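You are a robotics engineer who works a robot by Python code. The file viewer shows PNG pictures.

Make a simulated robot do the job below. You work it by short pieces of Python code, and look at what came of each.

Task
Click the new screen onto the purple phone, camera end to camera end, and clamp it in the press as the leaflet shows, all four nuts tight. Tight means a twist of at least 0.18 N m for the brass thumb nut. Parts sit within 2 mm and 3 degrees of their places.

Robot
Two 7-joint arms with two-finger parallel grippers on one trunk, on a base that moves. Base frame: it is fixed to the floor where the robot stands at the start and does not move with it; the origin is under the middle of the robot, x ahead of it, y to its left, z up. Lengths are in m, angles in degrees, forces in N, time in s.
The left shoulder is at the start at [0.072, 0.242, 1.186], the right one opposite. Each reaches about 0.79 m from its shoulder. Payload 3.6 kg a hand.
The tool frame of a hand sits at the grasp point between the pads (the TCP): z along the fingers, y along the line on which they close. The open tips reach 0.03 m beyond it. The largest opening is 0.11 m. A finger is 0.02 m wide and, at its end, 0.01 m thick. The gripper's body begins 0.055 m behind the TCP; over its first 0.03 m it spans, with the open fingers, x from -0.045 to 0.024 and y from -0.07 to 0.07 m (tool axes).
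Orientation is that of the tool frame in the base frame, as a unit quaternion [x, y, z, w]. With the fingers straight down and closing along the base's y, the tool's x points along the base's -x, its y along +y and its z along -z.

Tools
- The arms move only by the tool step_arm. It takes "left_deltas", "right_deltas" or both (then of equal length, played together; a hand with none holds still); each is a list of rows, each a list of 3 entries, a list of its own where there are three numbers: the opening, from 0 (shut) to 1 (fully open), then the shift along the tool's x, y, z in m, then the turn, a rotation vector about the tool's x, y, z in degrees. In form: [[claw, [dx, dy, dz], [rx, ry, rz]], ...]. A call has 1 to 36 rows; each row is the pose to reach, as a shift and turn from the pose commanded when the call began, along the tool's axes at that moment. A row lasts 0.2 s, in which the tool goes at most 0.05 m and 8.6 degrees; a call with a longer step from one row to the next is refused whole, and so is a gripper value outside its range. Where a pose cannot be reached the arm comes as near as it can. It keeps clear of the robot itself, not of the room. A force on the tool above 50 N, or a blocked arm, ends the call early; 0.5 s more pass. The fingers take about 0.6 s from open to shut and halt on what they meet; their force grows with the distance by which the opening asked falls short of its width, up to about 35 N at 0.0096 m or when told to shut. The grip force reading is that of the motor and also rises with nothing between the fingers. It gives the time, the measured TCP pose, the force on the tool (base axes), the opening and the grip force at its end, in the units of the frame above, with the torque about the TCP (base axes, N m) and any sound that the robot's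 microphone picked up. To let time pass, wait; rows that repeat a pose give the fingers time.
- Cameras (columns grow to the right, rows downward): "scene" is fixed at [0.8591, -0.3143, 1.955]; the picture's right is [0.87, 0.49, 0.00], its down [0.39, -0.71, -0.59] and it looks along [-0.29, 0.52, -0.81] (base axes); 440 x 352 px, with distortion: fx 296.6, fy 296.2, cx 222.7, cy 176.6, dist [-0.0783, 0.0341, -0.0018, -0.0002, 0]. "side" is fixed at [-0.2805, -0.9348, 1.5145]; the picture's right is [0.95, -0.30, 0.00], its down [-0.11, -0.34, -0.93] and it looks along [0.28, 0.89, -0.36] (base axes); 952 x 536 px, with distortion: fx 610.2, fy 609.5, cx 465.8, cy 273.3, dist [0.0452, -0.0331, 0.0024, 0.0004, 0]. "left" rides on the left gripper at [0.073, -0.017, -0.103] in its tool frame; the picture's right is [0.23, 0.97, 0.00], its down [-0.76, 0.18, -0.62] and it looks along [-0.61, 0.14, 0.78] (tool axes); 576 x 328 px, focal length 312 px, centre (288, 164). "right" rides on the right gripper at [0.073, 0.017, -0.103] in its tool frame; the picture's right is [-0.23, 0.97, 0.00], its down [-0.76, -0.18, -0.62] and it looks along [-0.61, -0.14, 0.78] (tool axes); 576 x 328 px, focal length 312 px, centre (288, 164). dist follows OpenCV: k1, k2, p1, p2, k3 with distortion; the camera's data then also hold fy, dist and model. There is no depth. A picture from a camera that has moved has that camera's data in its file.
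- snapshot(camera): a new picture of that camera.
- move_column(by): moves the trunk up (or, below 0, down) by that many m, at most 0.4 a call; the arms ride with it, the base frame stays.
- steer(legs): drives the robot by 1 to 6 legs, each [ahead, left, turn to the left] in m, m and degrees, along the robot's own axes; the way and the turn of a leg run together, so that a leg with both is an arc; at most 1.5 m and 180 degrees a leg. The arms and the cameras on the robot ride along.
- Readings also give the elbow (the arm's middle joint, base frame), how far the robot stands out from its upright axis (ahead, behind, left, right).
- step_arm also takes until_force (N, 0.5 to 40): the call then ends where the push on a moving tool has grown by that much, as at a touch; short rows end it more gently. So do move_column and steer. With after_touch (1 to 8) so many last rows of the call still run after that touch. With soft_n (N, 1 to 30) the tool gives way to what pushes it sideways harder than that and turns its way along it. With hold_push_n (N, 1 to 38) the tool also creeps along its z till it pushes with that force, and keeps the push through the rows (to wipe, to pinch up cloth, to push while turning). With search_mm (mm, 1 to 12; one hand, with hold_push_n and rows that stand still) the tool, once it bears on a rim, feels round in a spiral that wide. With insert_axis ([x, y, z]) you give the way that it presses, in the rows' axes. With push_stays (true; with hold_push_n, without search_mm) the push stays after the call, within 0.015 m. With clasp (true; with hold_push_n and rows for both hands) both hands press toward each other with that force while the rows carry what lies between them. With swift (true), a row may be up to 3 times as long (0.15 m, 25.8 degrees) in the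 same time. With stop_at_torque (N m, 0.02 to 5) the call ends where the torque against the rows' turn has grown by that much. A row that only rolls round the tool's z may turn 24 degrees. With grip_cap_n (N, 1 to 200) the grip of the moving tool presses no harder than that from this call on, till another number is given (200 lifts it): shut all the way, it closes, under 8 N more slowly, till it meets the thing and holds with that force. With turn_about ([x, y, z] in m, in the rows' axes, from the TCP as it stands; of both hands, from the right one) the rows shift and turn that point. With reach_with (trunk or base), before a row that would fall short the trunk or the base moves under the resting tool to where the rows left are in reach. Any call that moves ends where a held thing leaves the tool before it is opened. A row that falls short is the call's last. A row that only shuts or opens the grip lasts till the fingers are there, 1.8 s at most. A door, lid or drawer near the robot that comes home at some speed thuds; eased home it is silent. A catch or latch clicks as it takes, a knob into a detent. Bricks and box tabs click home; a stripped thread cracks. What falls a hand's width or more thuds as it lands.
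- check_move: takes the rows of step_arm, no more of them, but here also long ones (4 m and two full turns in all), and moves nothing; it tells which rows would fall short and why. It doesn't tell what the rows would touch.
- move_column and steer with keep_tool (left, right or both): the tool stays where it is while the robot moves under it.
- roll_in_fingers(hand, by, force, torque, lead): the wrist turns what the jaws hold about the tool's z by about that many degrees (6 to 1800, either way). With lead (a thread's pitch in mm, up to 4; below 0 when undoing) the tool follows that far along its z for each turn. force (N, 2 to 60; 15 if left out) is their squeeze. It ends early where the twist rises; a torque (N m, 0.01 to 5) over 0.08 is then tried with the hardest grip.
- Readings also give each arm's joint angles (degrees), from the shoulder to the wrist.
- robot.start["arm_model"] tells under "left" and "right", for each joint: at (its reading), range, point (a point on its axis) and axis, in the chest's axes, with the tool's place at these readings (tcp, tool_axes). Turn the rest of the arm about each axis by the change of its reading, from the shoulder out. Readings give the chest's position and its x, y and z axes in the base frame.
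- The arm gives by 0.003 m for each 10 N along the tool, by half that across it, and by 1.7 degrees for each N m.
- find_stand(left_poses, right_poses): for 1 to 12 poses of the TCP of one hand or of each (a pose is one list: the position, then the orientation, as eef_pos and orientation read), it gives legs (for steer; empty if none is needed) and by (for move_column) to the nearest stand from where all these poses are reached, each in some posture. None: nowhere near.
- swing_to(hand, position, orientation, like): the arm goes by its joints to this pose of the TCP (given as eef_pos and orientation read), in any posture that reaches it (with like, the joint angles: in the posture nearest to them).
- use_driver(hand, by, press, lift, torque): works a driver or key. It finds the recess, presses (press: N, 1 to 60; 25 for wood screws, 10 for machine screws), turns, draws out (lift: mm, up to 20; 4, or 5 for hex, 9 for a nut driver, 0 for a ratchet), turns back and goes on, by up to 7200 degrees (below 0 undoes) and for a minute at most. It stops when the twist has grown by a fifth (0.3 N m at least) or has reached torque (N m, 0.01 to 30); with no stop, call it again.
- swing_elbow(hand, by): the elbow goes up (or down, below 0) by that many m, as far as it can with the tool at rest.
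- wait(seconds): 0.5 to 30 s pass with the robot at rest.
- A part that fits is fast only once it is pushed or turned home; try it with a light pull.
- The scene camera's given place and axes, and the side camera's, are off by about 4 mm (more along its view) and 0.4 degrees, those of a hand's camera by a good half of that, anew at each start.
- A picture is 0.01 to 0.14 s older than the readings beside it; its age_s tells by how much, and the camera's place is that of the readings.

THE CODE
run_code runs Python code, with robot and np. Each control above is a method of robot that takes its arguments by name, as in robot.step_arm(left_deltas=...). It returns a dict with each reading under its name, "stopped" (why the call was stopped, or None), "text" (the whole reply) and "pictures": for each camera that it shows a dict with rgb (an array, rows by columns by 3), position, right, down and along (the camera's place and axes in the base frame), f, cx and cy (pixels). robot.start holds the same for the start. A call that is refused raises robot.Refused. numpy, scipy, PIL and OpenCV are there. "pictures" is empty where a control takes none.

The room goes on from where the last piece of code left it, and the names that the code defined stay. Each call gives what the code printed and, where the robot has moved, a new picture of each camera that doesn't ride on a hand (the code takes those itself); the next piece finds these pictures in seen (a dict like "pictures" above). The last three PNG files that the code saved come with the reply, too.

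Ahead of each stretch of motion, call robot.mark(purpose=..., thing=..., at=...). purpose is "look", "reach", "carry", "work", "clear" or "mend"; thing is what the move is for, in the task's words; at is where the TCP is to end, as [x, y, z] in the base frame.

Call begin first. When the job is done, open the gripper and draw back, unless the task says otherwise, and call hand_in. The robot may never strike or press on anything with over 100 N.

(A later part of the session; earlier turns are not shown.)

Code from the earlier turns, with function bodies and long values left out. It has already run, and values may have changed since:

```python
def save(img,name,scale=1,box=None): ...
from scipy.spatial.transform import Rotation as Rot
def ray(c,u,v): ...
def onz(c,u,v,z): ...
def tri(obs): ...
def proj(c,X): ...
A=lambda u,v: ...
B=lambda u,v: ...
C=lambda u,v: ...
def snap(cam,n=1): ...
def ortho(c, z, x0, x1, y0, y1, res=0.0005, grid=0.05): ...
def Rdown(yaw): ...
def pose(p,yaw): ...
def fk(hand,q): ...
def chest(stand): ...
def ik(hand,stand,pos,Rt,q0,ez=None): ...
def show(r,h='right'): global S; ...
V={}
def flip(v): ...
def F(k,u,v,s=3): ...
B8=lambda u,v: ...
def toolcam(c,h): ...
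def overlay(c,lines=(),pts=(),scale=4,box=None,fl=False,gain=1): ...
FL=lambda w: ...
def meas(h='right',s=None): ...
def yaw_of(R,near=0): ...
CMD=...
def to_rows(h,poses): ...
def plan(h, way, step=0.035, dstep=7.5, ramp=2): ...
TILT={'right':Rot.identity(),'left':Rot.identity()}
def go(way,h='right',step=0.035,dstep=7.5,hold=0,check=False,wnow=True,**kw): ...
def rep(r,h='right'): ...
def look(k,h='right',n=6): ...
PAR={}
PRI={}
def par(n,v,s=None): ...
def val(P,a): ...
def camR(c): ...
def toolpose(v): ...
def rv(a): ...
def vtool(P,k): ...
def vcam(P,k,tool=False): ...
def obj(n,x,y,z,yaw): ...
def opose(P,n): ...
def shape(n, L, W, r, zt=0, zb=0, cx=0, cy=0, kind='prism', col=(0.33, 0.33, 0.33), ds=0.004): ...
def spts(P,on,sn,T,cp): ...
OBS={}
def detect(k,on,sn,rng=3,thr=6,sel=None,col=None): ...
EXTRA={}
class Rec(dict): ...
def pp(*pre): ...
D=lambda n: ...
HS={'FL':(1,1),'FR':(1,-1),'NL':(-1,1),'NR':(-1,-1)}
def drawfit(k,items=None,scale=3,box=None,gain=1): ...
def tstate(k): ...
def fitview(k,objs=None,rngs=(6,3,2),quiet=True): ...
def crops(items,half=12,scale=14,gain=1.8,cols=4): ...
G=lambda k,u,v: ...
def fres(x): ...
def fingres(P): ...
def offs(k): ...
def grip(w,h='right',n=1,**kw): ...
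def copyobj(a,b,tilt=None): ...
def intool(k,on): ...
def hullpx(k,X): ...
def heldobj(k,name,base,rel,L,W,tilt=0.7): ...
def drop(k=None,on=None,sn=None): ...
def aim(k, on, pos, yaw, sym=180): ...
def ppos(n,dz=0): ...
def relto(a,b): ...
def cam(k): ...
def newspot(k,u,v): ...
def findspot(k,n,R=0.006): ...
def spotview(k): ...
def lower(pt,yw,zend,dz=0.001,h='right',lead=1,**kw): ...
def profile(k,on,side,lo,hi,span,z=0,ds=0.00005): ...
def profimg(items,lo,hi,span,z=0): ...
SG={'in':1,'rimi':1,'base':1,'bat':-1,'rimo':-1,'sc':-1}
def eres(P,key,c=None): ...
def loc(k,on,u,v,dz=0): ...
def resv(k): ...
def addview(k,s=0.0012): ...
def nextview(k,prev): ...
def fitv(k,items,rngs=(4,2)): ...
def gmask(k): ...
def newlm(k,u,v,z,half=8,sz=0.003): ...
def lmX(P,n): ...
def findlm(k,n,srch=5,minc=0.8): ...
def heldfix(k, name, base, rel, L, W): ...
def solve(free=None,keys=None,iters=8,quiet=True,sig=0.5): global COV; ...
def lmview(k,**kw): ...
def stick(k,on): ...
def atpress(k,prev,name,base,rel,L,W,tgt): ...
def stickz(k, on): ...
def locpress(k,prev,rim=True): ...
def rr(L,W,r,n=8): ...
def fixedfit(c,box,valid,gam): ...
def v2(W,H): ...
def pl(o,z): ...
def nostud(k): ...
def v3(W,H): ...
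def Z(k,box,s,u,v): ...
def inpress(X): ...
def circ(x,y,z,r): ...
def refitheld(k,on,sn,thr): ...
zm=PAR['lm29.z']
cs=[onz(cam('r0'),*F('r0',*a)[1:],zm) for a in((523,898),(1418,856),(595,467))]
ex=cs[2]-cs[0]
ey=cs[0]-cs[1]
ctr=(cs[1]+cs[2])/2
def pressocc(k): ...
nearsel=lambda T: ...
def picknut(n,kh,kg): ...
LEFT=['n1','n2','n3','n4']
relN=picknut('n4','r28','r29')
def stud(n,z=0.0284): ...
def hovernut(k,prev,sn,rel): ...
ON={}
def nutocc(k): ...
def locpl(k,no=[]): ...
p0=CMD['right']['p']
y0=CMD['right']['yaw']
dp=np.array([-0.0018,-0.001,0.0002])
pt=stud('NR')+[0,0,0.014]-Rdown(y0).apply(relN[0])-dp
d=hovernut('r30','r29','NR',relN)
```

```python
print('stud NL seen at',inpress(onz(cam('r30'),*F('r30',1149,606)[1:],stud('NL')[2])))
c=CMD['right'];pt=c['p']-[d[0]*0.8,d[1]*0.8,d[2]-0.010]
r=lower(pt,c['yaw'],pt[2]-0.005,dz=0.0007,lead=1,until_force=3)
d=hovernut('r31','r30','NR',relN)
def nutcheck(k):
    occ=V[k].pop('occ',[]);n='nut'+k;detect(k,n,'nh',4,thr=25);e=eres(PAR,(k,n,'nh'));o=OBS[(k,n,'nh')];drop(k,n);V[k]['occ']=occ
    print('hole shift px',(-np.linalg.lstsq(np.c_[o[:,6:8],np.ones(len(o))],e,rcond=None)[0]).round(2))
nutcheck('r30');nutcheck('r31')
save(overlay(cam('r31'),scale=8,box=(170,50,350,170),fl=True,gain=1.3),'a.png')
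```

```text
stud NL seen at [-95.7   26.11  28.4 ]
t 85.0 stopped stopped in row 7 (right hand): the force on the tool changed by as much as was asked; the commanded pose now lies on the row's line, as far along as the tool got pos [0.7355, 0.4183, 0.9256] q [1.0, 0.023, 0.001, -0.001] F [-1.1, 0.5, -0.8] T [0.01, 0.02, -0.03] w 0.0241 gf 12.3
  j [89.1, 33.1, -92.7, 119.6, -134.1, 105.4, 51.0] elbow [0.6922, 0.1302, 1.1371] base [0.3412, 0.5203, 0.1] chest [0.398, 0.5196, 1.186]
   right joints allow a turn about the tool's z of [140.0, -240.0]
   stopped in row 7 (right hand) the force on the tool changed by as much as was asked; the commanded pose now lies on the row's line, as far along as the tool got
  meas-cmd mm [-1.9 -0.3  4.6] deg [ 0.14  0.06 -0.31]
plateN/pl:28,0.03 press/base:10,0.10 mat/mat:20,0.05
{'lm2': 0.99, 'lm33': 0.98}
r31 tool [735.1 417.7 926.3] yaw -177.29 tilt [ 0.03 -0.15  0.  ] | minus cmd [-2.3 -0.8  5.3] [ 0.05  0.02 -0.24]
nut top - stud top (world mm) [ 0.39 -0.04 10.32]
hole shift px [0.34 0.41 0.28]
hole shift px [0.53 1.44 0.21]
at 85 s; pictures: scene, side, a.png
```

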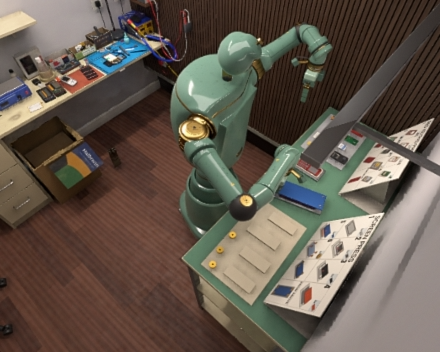

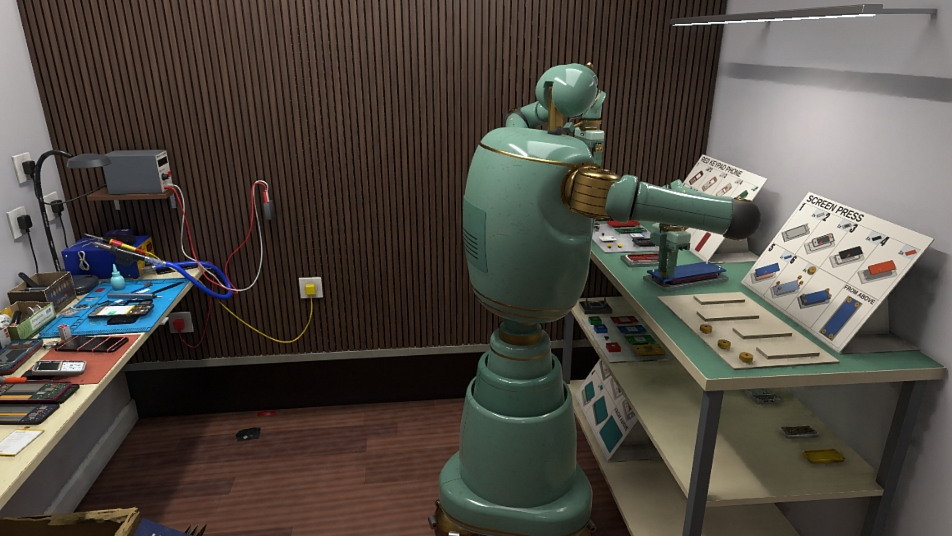

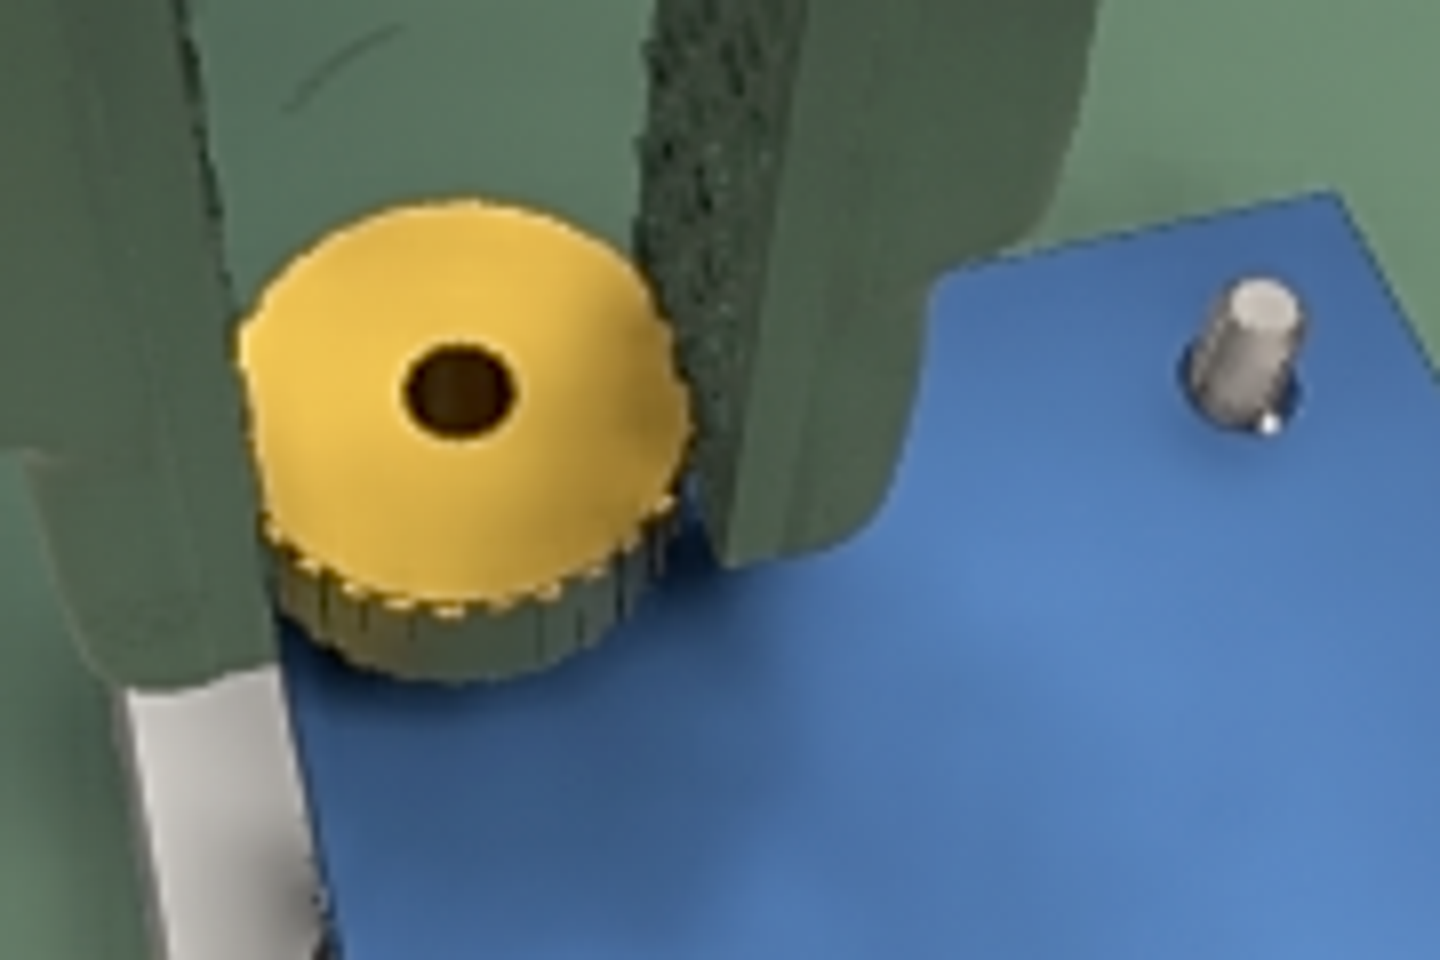

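```python
def other(r): print([l for l in r['text'].split('\n') if not l.startswith(('left','right_','chest','stands','trunk','robot x'))])
def rebase(k=None,dp=(-0.002,-0.0008,0.0002)):
    c=CMD['right'];p,R=meas() if k is None else (vtool(PAR,k)[0],Rot.from_matrix(vtool(PAR,k)[1]))
    y=yaw_of(R,c['yaw']);c.update(p=p-np.array(dp),yaw=y,R=TILT['right']*Rdown(y))
    if k: V[k]['cmd']=dict(c)
robot.mark(purpose='work',thing='first brass thumb nut',at=list(stud('NR')+[0,0,0.025]))
r=robot.step_arm(right_deltas=[[0,[0,0,0],[0,0,8.3*(i+1)]] for i in range(16)],hold_push_n=3,turn_about=[-0.001,-0.0001,0.028]);CMD['right']['yaw']-=132.8;rep(r);other(r)
k='r32';nextview(k,'r31');ON['NR']=1;locpl(k);rebase(k);print('tcp - stud top',((vtool(PAR,k)[0]-stud('NR'))*1000).round(2))
def nutz(k,sn,z0):
    # height of the nut's top over the stud's top, if it is on the stud's axis
    n='nz'+k+sn;obj(n,*(stud(sn)+[0,0,z0]),0);occ=V[k].pop('occ',[])
    for rng in(6,3,2):
        detect(k,n,'nh',rng,thr=25);solve(free=lambda q:q==n+'.z',keys=[(k,n,'nh')])
    e=eres(PAR,(k,n,'nh'));o=OBS[(k,n,'nh')];drop(k,n);V[k]['occ']=occ
    z=PAR[n+'.z']-stud(sn)[2];print(sn,'nut top over stud top %.2f'%(z*1000),'rest px',(-np.linalg.lstsq(np.c_[o[:,6:8],np.ones(len(o))],e,rcond=None)[0]).round(2));return z
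nutz('r31','NR',0.010);nutz(k,'NR',0.010)
save(drawfit(k,[('plateN','pl'),('press','base')],gain=1.2),'a.png')
```

```text
t 88.7 stopped None pos [0.7338, 0.4168, 0.9256] q [-0.421, 0.907, -0.001, 0.001] F [-0.5, -0.9, 2.1] T [0.04, 0.02, 0.01] w 0.0236 gf 13.6
  j [69.4, 30.9, -71.2, 120.1, -158.8, 131.8, 164.4] elbow [0.667, 0.1426, 1.0528] base [0.3412, 0.5203, 0.1] chest [0.3979, 0.5197, 1.1861]
   right joints allow a turn about the tool's z of [10.0, -360.0]
  meas-cmd mm [-3.6 -1.8  4.6] deg [   0.36   -0.08 -133.15]
['t: 88.7', "right joints allow a turn about the tool's z of: [10.0, -360.0]"]
plateN/pl:4,0.17 press/base:47,0.25
{'lm5': 0.97, 'lm6': 0.87, 'lm8': 0.95, 'lm31': 0.9, 'lm34': 0.89, 'lm35': 0.96}
r32 tool [733.  416.9 926.3] yaw -310.08 tilt [-0.13 -0.09  0.  ] | minus cmd [-4.4 -1.6  5.3] [   0.25   -0.13 -133.02]
tcp - stud top [-1.16 -1.06 33.8 ]
NR nut top over stud top 10.80 rest px [ 0.31 -0.01  0.31]
NR nut top over stud top 11.07 rest px [ 0.22 -0.03  0.3 ]
at 89 s; pictures: scene, side, a.png
```

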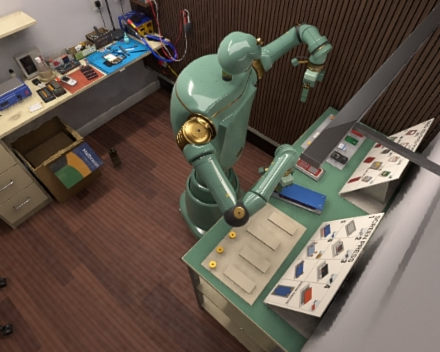

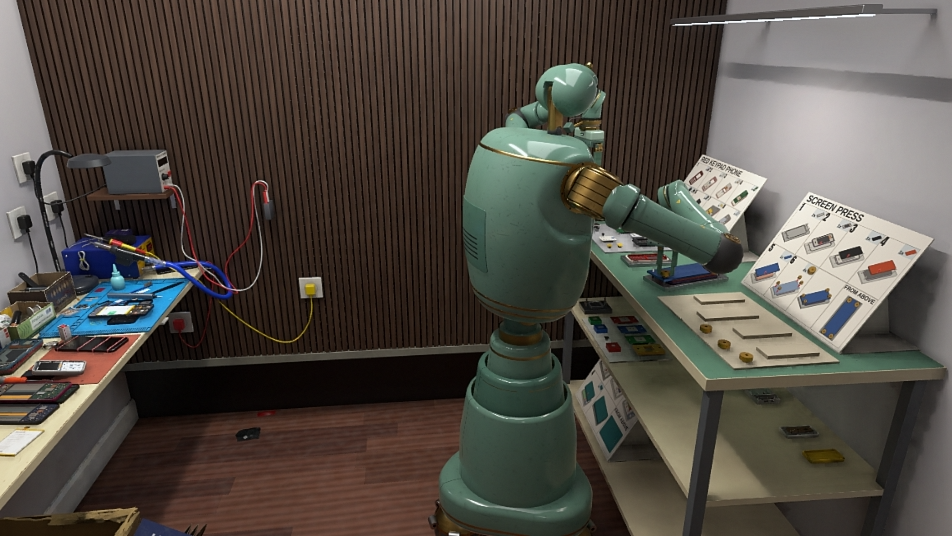

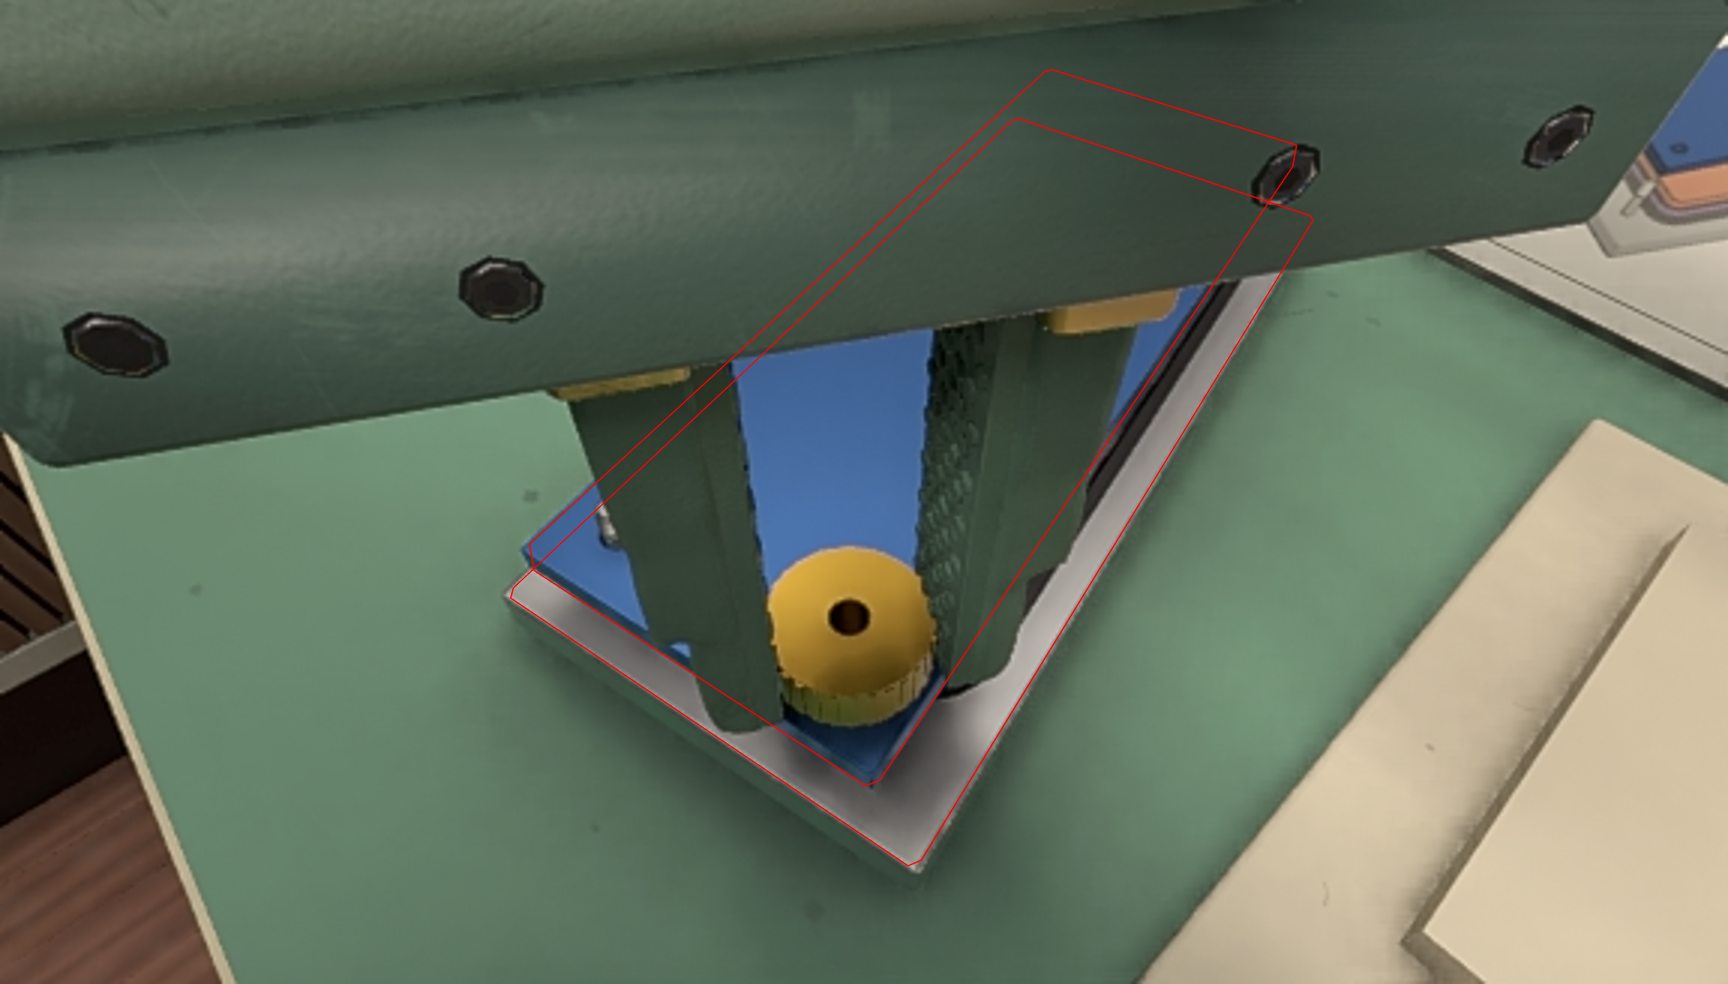

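```python
r=robot.step_arm(right_deltas=[[0,[0,0,-z],[0,0,0]] for z in(0.0008,0.0016,0.0022,0.0022,0.0022)]);rep(r);other(r)
k='r33';nextview(k,'r32');locpl(k);print('tcp - stud top',((vtool(PAR,k)[0]-stud('NR'))*1000).round(2));nutz(k,'NR',0.010)
```

```text
t 89.8 stopped None pos [0.7339, 0.4167, 0.9256] q [-0.422, 0.907, -0.001, 0.0] F [-1.7, 0.8, -1.6] T [0.0, 0.06, -0.03] w 0.0236 gf 12.7
  j [69.4, 30.9, -71.2, 120.1, -158.8, 131.8, 164.3] elbow [0.667, 0.1426, 1.0528] base [0.3412, 0.5203, 0.1] chest [0.398, 0.5195, 1.186]
   left_mean force [-0.24, -0.09, 0.25]
   right_mean force [-1.52, 0.07, -1.79]
   right joints allow a turn about the tool's z of [10.0, -360.0]
  meas-cmd mm [-1.1 -1.  -0.5] deg [-0.08  0.12 -0.02]
['t: 89.8', "right joints allow a turn about the tool's z of: [10.0, -360.0]"]
plateN/pl:4,0.21 press/base:47,0.21
{'lm5': 0.96, 'lm6': 0.88, 'lm8': 0.96, 'lm31': 0.91, 'lm34': 0.89, 'lm35': 0.96}
r33 tool [733.  417.  926.6] yaw -310.03 tilt [-0.13 -0.02  0.  ] | minus cmd [-2.  -0.7  0.5] [-0.11  0.15  0.05]
tcp - stud top [-1.15 -0.98 34.12]
NR nut top over stud top 11.43 rest px [ 0.41 -0.03  0.28]
at 90 s; pictures: scene, side
```

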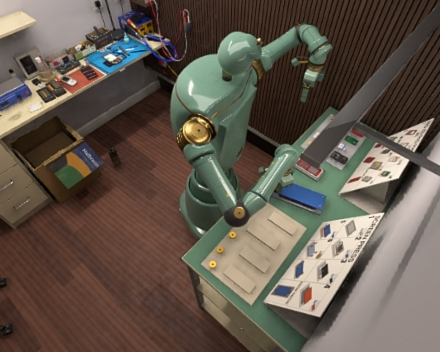

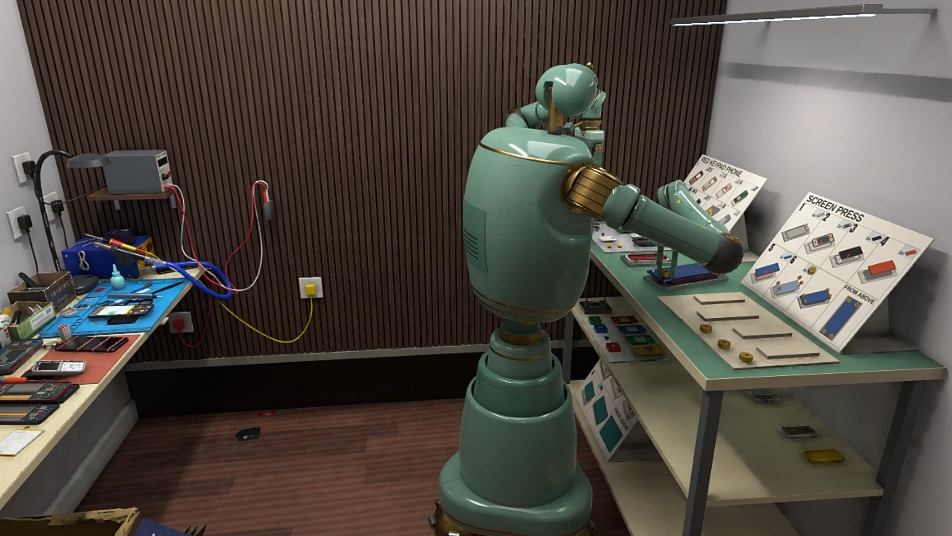

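```python
CMD['right']['p'][2]+=0.001
r=grip(0.034,grip_cap_n=200)
dp=np.array([-0.002,-0.0008,0.0002])
pt=stud('NR')+[0,0,0.0103-0.0072+PAR['g.z']]-dp
def spin(pt,yw,w=0.034):
    c=CMD['right'];n=int(np.ceil(abs(yw-c['yaw'])/23.0))
    try:
        rows=[[w/0.11,list(map(float,c['R'].inv().apply((pt-c['p'])*min(1,(i+1)/2)))),[0,0,float(-(yw-c['yaw'])*(i+1)/n)]] for i in range(n)]
        r=robot.step_arm(right_deltas=rows)
    except robot.Refused as e:
        print('refused',e);y1=-np.sign(yw-c['yaw'])*8;d_=list(map(float,c['R'].inv().apply(pt-c['p'])));tot=-(yw-c['yaw'])
        rows=[[w/0.11,d_,[0,0,float(y1+(tot-y1)*i/n)]] for i in range(n+1)];r=robot.step_arm(right_deltas=rows)
    c.update(p=np.array(pt),R=c['R']*Rot.from_rotvec([0,0,-(yw-c['yaw'])],degrees=True),yaw=yw,w=w);rep(r);return r
r=spin(pt,-135)
k='r34';nextview(k,'r31');locpl(k);print('tcp - stud top',((vtool(PAR,k)[0]-stud('NR'))*1000).round(2));nutz(k,'NR',0.010)
save(drawfit(k,[('plateN','pl'),('press','base')],gain=1.2),'a.png')
```

```text
t 90.4 stopped None pos [0.7326, 0.417, 0.9255] q [-0.422, 0.907, -0.001, 0.0] F [-0.4, -0.7, 0.0] T [-0.03, -0.02, -0.03] w 0.0338 gf 0.1
  j [69.5, 30.9, -71.1, 120.0, -158.7, 131.8, 164.3] elbow [0.6689, 0.1431, 1.055] base [0.3412, 0.5203, 0.1] chest [0.3981, 0.5196, 1.1861]
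   left_mean force [0.13, 0.14, 0.29]
   right_mean force [-0.57, 0.35, -1.26]
   right joints allow a turn about the tool's z of [10.0, -360.0]
  meas-cmd mm [-2.4 -0.7 -1.6] deg [-0.08  0.12 -0.02]
t 92.6 stopped None pos [0.7333, 0.418, 0.9244] q [0.922, 0.387, 0.001, 0.0] F [-0.1, 0.0, 0.6] T [-0.02, 0.01, 0.02] w 0.0338 gf 0.1
  j [96.3, 32.2, -101.0, 119.6, -127.1, 96.3, 13.6] elbow [0.6968, 0.1365, 1.1657] base [0.3412, 0.5203, 0.1] chest [0.3981, 0.5194, 1.1862]
   right joints allow a turn about the tool's z of [180.0, -200.0]
  meas-cmd mm [-2.9 -0.8 -0.6] deg [0.06 0.06 0.54]
plateN/pl:29,0.04 press/base:10,0.07 mat/mat:6,0.05
{'lm5': 0.95, 'lm6': 0.85, 'lm8': 0.97, 'lm25': 0.85, 'lm31': 0.89, 'lm35': 0.95}
r34 tool [734.7 418.3 925. ] yaw -134.41 tilt [ 0.09 -0.15 -0.  ] | minus cmd [-1.5 -0.5 -0. ] [0.11 0.02 0.59]
tcp - stud top [ 0.48  0.33 32.48]
NR nut top over stud top 10.43 rest px [ 0.46 -0.07  0.34]
at 93 s; pictures: scene, side, a.png
```

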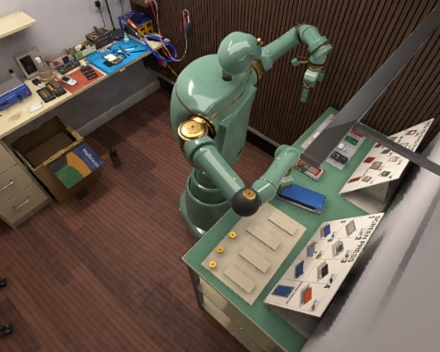

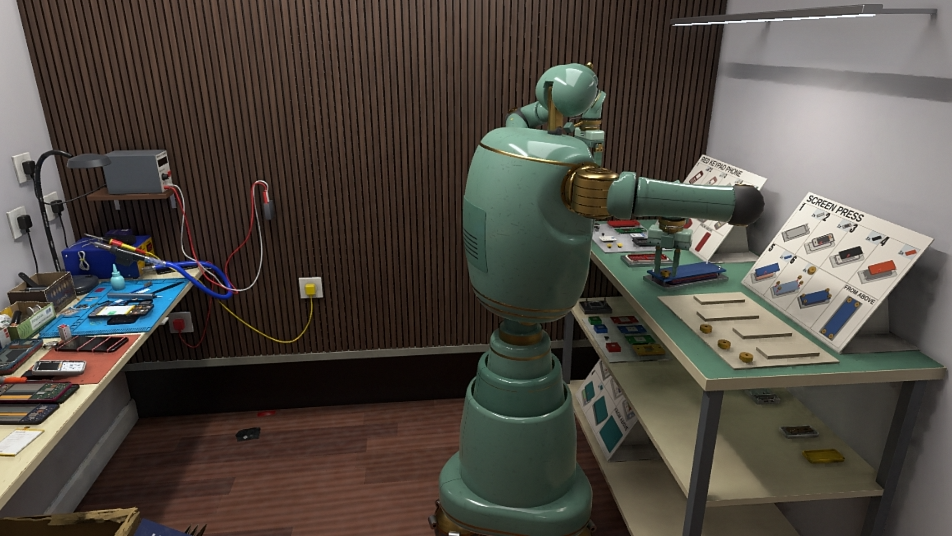

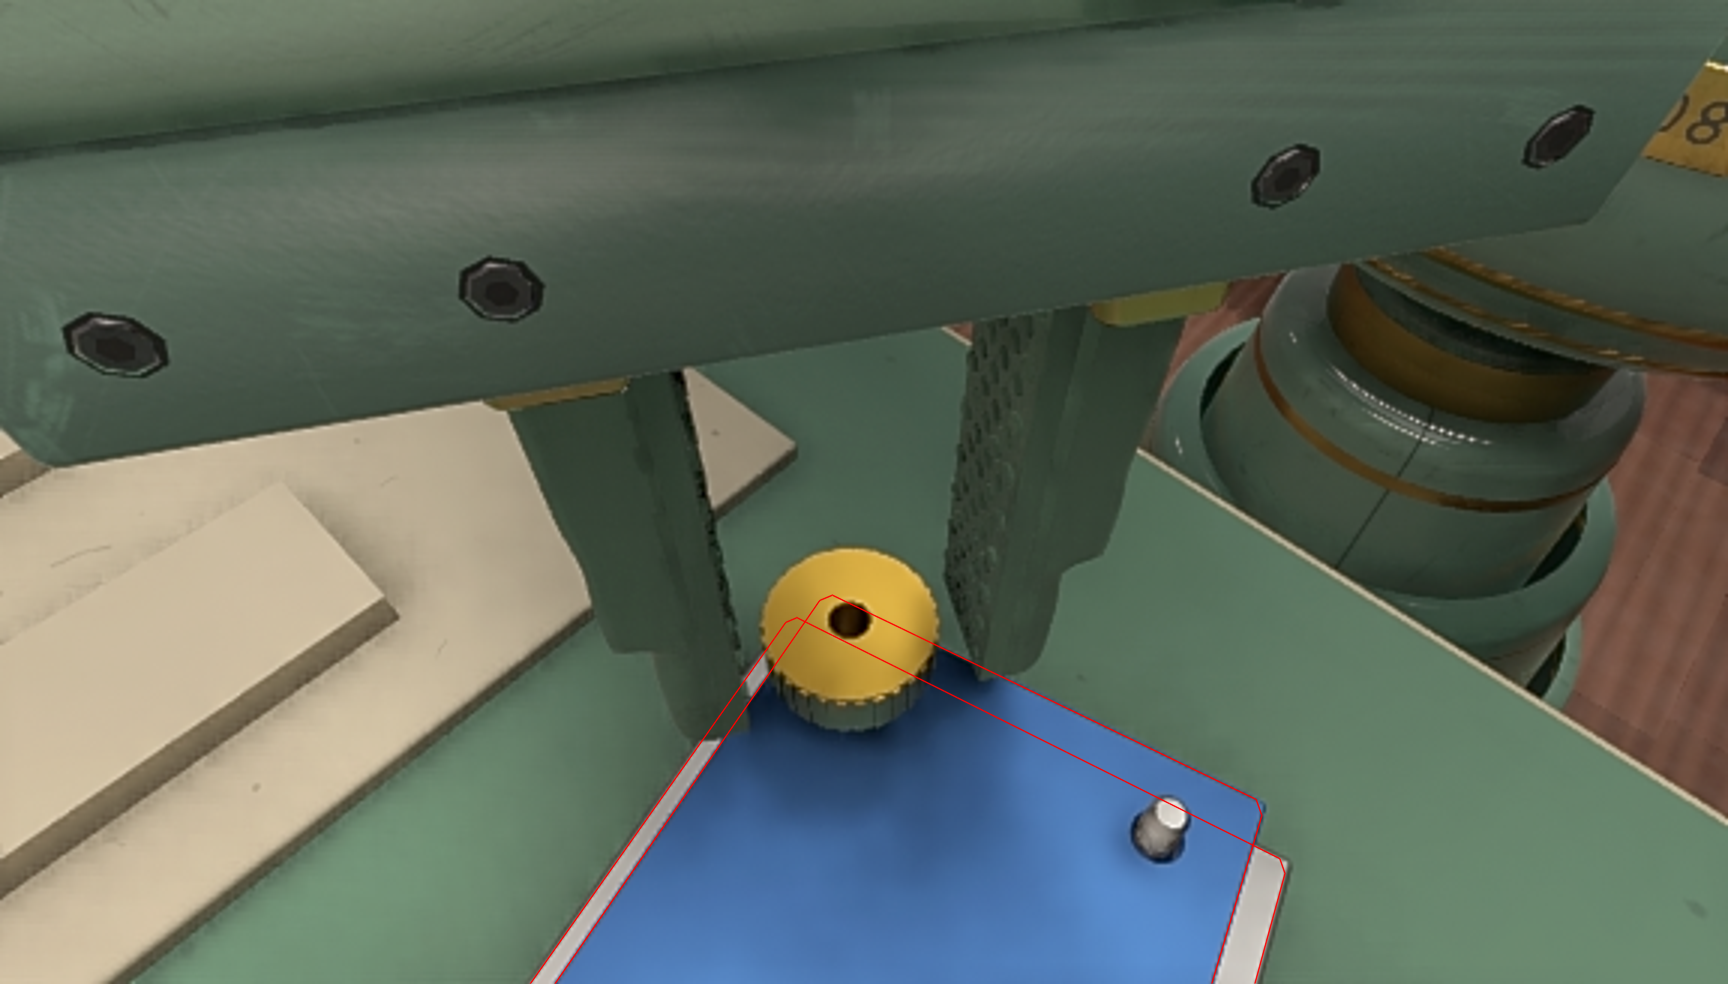

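```python
r=robot.roll_in_fingers(hand='right',by=720,force=12,lead=1.0);rep(r);other(r)
def afterroll(k,prev,sn,z0):
    nextview(k,prev);locpl(k);print('tcp - stud top',((vtool(PAR,k)[0]-stud(sn))*1000).round(2));z=nutz(k,sn,z0)
    save(drawfit(k,[('plateN','pl'),('press','base')],gain=1.2),'a.png');return z
z=afterroll('r35','r34','NR',0.0084)
```

```text
t 124.7 stopped None pos [0.735, 0.4149, 0.922] q [0.928, 0.373, 0.002, 0.004] F [-0.8, -0.2, 0.5] T [0.02, 0.0, 0.0] w 0.0376 gf 0.0
  j [97.3, 32.5, -102.6, 119.8, -126.5, 94.9, 15.9] elbow [0.6963, 0.1341, 1.1713] base [0.3412, 0.5203, 0.1] chest [0.3978, 0.5197, 1.1866]
   left_mean force [-0.17, 0.25, 0.12]
   right_mean force [0.92, -0.48, 0.67]
   fingers rolled 720.0
   strokes 6
  meas-cmd mm [-1.2 -3.9 -3. ] deg [-0.31 -0.22 -1.21]
['t: 124.7', 'fingers rolled: 720.0', 'strokes: 6']
plateN/pl:13,0.25 mat/mat:7,0.04
{'lm5': 0.95, 'lm6': 0.83, 'lm8': 0.98, 'lm25': 0.87, 'lm31': 0.91, 'lm35': 0.96}
r35 tool [735.3 414.9 923.6] yaw -136.21 tilt [-0.23 -0.42 -0.  ] | minus cmd [-0.9 -3.9 -1.4] [-0.2  -0.25 -1.21]
tcp - stud top [ 1.13 -3.06 31.04]
NR nut top over stud top 7.96 rest px [-0.09  0.03 -0.17]
at 125 s; pictures: scene, side, a.png
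```

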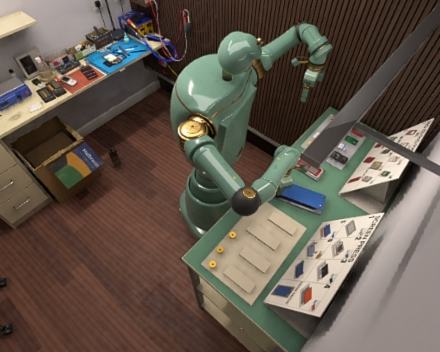

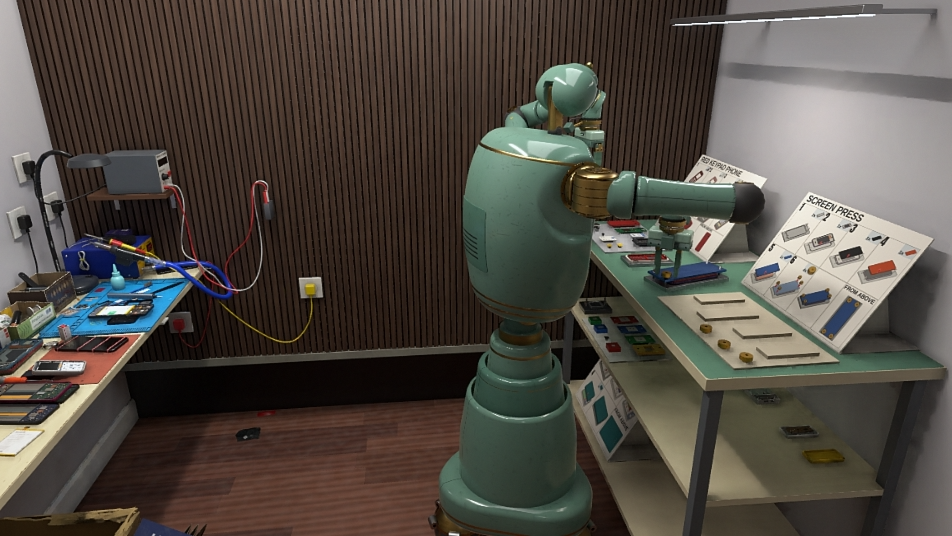

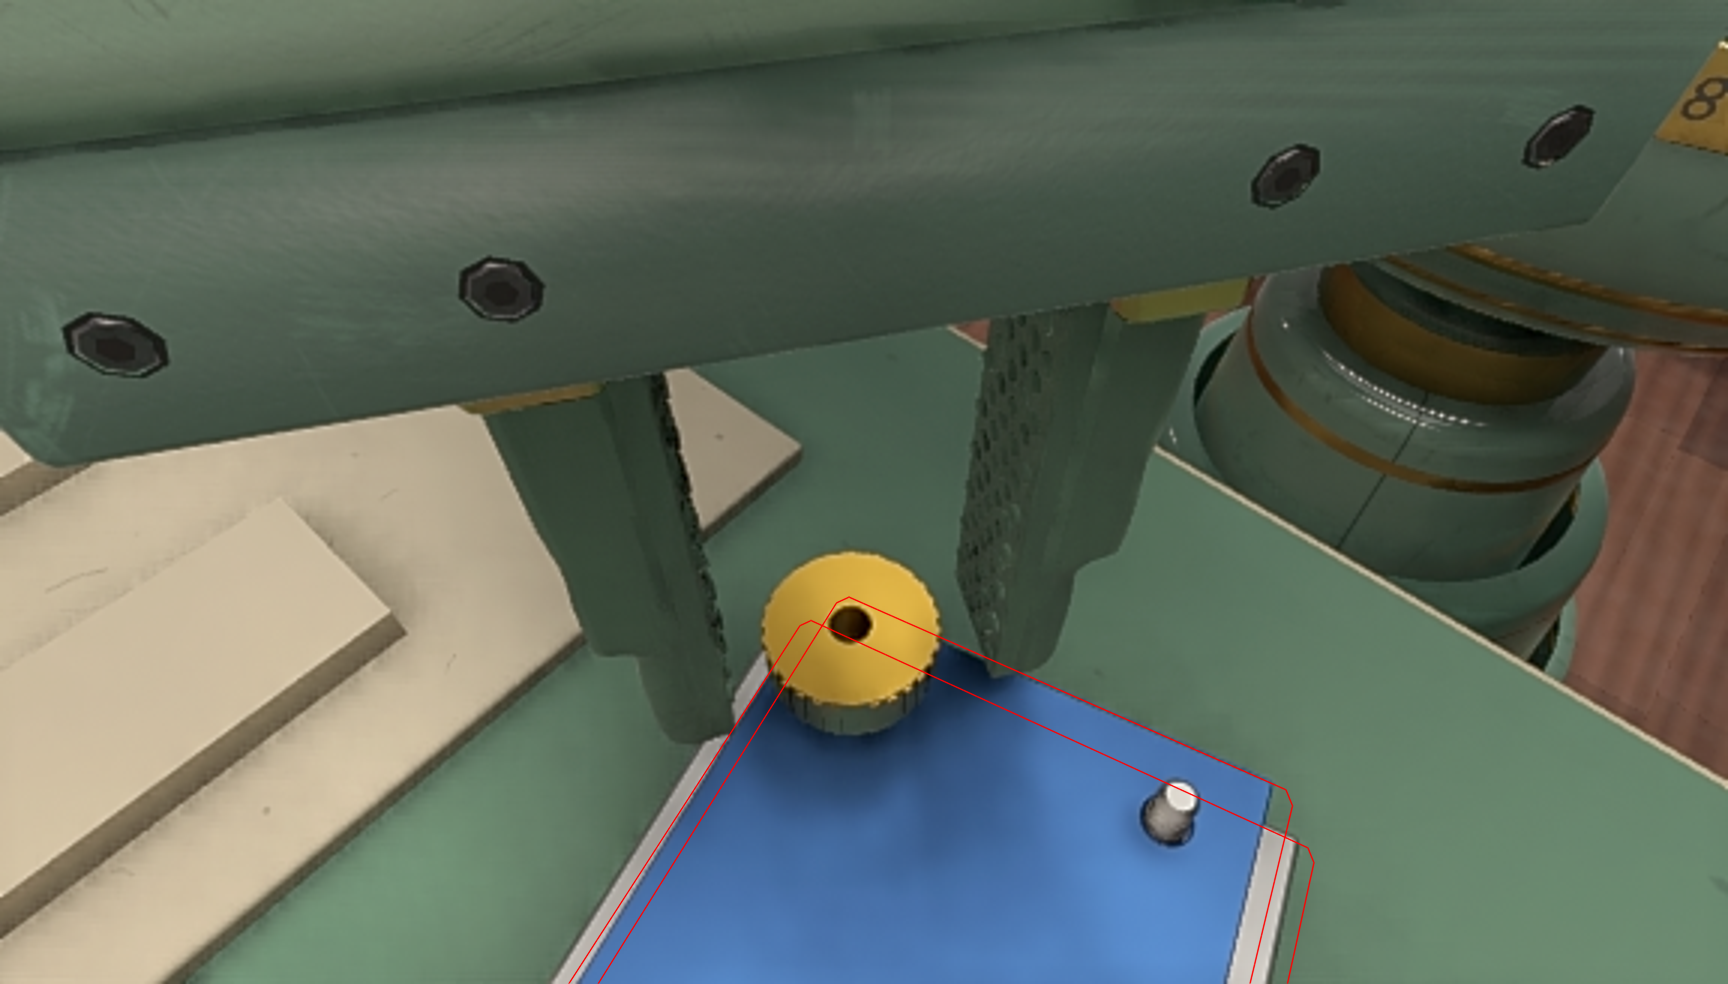

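```python
GEN=[0]
def relplate(P,a,b):
    pa,Ra=opose(P,a);pb,Rb=opose(P,b);return np.r_[Rb.T@(pa-pb),P[a+'.a']-P[b+'.a']]
def newpress():
    # archive the present press pose; 'press' and 'plateN' become free again
    g=GEN[0];GEN[0]+=1
    for o in('press','plateN'):
        a='%s_%d'%(o,g)
        for c in 'xyza': PAR[a+'.'+c]=PAR[o+'.'+c];PRI[a+'.'+c]=PRI[o+'.'+c];PRI[o+'.'+c]=(PAR[o+'.'+c],10 if c=='a' else None)
        for q in list(OBS):
            if q[1]==o:
                OBS[(q[0],a,q[2])]=OBS.pop(q);b='b.%s.%s'%q[:2]
                if b in PAR: PAR['b.%s.%s'%(q[0],a)]=PAR[b];PRI['b.%s.%s'%(q[0],a)]=PRI[b]
    def tie(p1,q1,p0,q0): return lambda P:np.r_[(P[p1+'.z']-P[p0+'.z'])/0.00002,(relplate(P,q1,p1)-relplate(P,q0,p0))/np.array([.00015,.00015,.00008,.08])]
    if g>0: EXTRA['gen%d'%g]=tie('press_%d'%g,'plateN_%d'%g,'press_%d'%(g-1),'plateN_%d'%(g-1))
    EXTRA['gennow']=tie('press','plateN','press_%d'%g,'plateN_%d'%g)
def coarse(k):
    for rng in(12,8):
        V[k]['occ']=nostud(k)+nutocc(k);detect(k,'plateN','pl',rng,thr=30)
        solve(free=lambda n:n in('plateN.x','plateN.y','plateN.a','press.x','press.y','press.a'),keys=[(k,'plateN','pl')],sig=2)
drop('r35','press');drop('r35','plateN');newpress();coarse('r35');locpl('r35');relto('press','press_0');relto('plateN','press')
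print('tcp - stud top',((vtool(PAR,'r35')[0]-stud('NR'))*1000).round(2));nutz('r35','NR',0.0084)
save(drawfit('r35',[('plateN','pl'),('press','base')],gain=1.2),'a.png')
```

```text
mat/mat:7,0.04 plateN/pl:30,0.05 press/base:18,0.07
{'lm5': 0.95, 'lm6': 0.83, 'lm8': 0.98, 'lm25': 0.87, 'lm31': 0.91, 'lm35': 0.96}
r35 tool [735.4 414.9 923.5] yaw -136.21 tilt [-0.23 -0.41 -0.  ] | minus cmd [-0.8 -3.9 -1.5] [-0.21 -0.24 -1.21]
press rel press_0 [ 0.47 -1.72  0.  ] yaw 0.92 normal deg [0. 0.]
plateN rel press [ 0.19  0.4  20.02] yaw 0.10 normal deg [0. 0.]
tcp - stud top [ 0.08  0.11 30.98]
NR nut top over stud top 8.45 rest px [ 0.57 -0.06  0.36]
at 125 s; pictures: a.png
```

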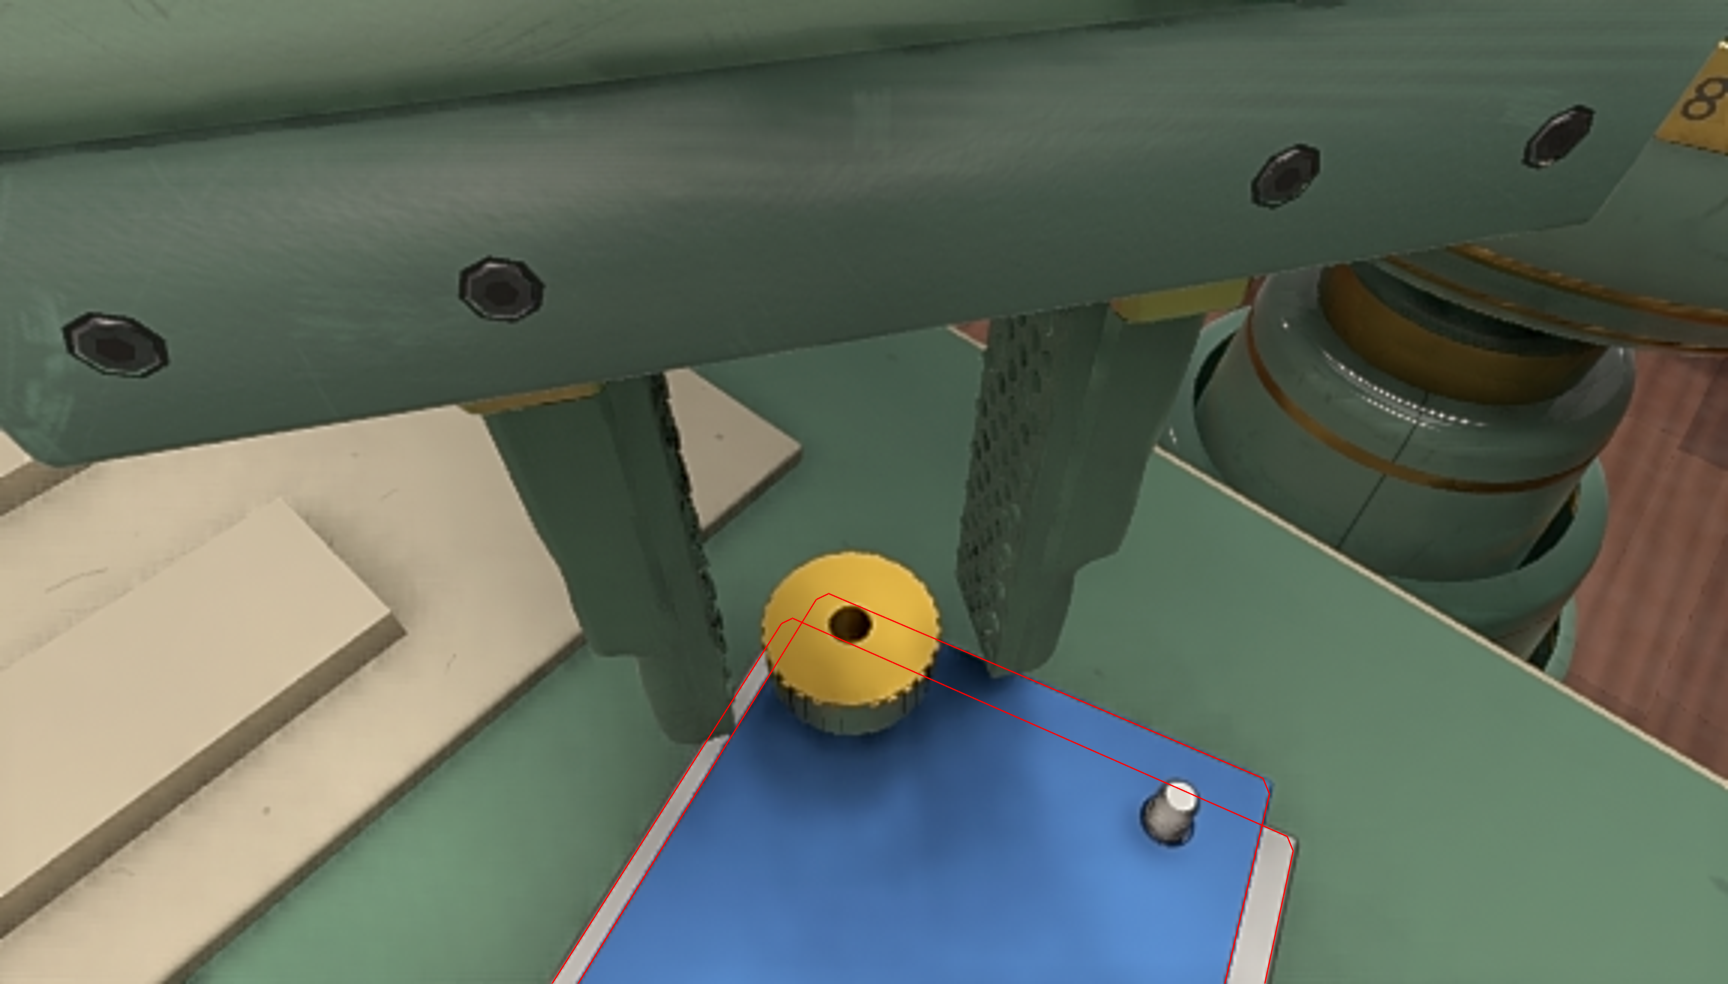

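```python
def rebase2(k,dp=(-0.002,-0.0008,0.0002)):
    c=CMD['right'];p,R=vtool(PAR,k);R=Rot.from_matrix(R)
    c.update(p=p-np.array(dp),yaw=yaw_of(R,c['yaw']),R=Rot.from_rotvec([-0.03,-0.05,0],degrees=True)*R,w=S['right_grip_width']);V[k]['cmd']=dict(c)
def brief(r,tag=''):
    global S
    S=r;p,R=meas()
    print(tag,'t',r['t'],(p*1000).round(1),'yaw %.0f'%yaw_of(R,CMD['right']['yaw']),'j7',r['right_joint angles'][6],'el',r['right_elbow'][2],'F',r['right_force'],'T',r['right_torque'],'w',r['right_grip_width'],r.get('heard',''),r['stopped'] or '')
def fwd(deg,stop=0.08,cap=10,rate=24):
    c=CMD['right'];n=int(np.ceil(deg/(rate-0.1)))
    rows=[[0,[0,0,0],[0,0,0]]]+[[0,[0,0,0.001*deg*(i+1)/n/360],[0,0,deg*(i+1)/n]] for i in range(n)]
    r=robot.step_arm(right_deltas=rows,stop_at_torque=stop,grip_cap_n=cap)
    if r['stopped']:
        y=yaw_of(Rot.from_quat(r['right_orientation']),c['yaw']-deg/2);deg=c['yaw']-y
    c.update(p=c['p']+c['R'].apply([0,0,0.001*deg/360]),R=c['R']*Rot.from_rotvec([0,0,deg],degrees=True),yaw=c['yaw']-deg,w=0);brief(r,'fwd %.0f'%deg);return r,deg
def back(deg,shift=(0,0,0),w=0.033):
    c=CMD['right'];n=int(np.ceil(deg/23.9));s=c['R'].inv().apply(shift)
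    rows=[[w/0.11,[0,0,0],[0,0,0]]]+[[w/0.11,[float(a) for a in s*(i+1)/n],[0,0,-deg*(i+1)/n]] for i in range(n)]
    r=robot.step_arm(right_deltas=rows,grip_cap_n=200)
    c.update(p=c['p']+np.array(shift),R=c['R']*Rot.from_rotvec([0,0,-deg],degrees=True),yaw=c['yaw']+deg,w=w);brief(r,'back');return r
rebase2('r35')
fwd(119);back(238);fwd(238)
k='r36';newpress();nextview(k,'r32');coarse(k);locpl(k);relto('press','press_1');print('tcp - stud top',((vtool(PAR,k)[0]-stud('NR'))*1000).round(2));nutz(k,'NR',0.0075)
save(drawfit(k,[('plateN','pl'),('press','base')],gain=1.2),'a.png')
```

```text
fwd 119 t 127.4 [735.1 414.7 922. ] yaw -255 j7 121.7 el 1.1018 F [0.9, -2.7, 2.2] T [-0.08, -0.05, 0.03] w 0.0239  
back t 130.3 [734.9 415.1 922.4] yaw -17 j7 -96.1 el 1.2281 F [-0.9, -0.4, 0.0] T [-0.02, 0.01, 0.01] w 0.0328  
fwd 238 t 133.3 [734.9 415.2 922.1] yaw -255 j7 121.8 el 1.0984 F [-1.5, -2.7, 2.4] T [-0.08, 0.01, 0.02] w 0.0236  
plateN/pl:82,0.12 press/base:44,0.46
{'lm1': 0.98, 'lm4': 0.92, 'lm32': 0.99, 'lm33': 0.99, 'lm34': 0.97}
r36 tool [735.1 414.1 922.6] yaw -255.15 tilt [-0.11 -0.29  0.  ] | minus cmd [-2.2 -1.6  0.2] [0.15 0.17 0.06]
press rel press_1 [-0.04 -0.56  0.  ] yaw -0.20 normal deg [0. 0.]
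tcp - stud top [ 0.06 -0.49 30.07]
NR nut top over stud top 7.28 rest px [-0.43 -0.    0.32]
at 133 s; pictures: scene, side, a.png
```

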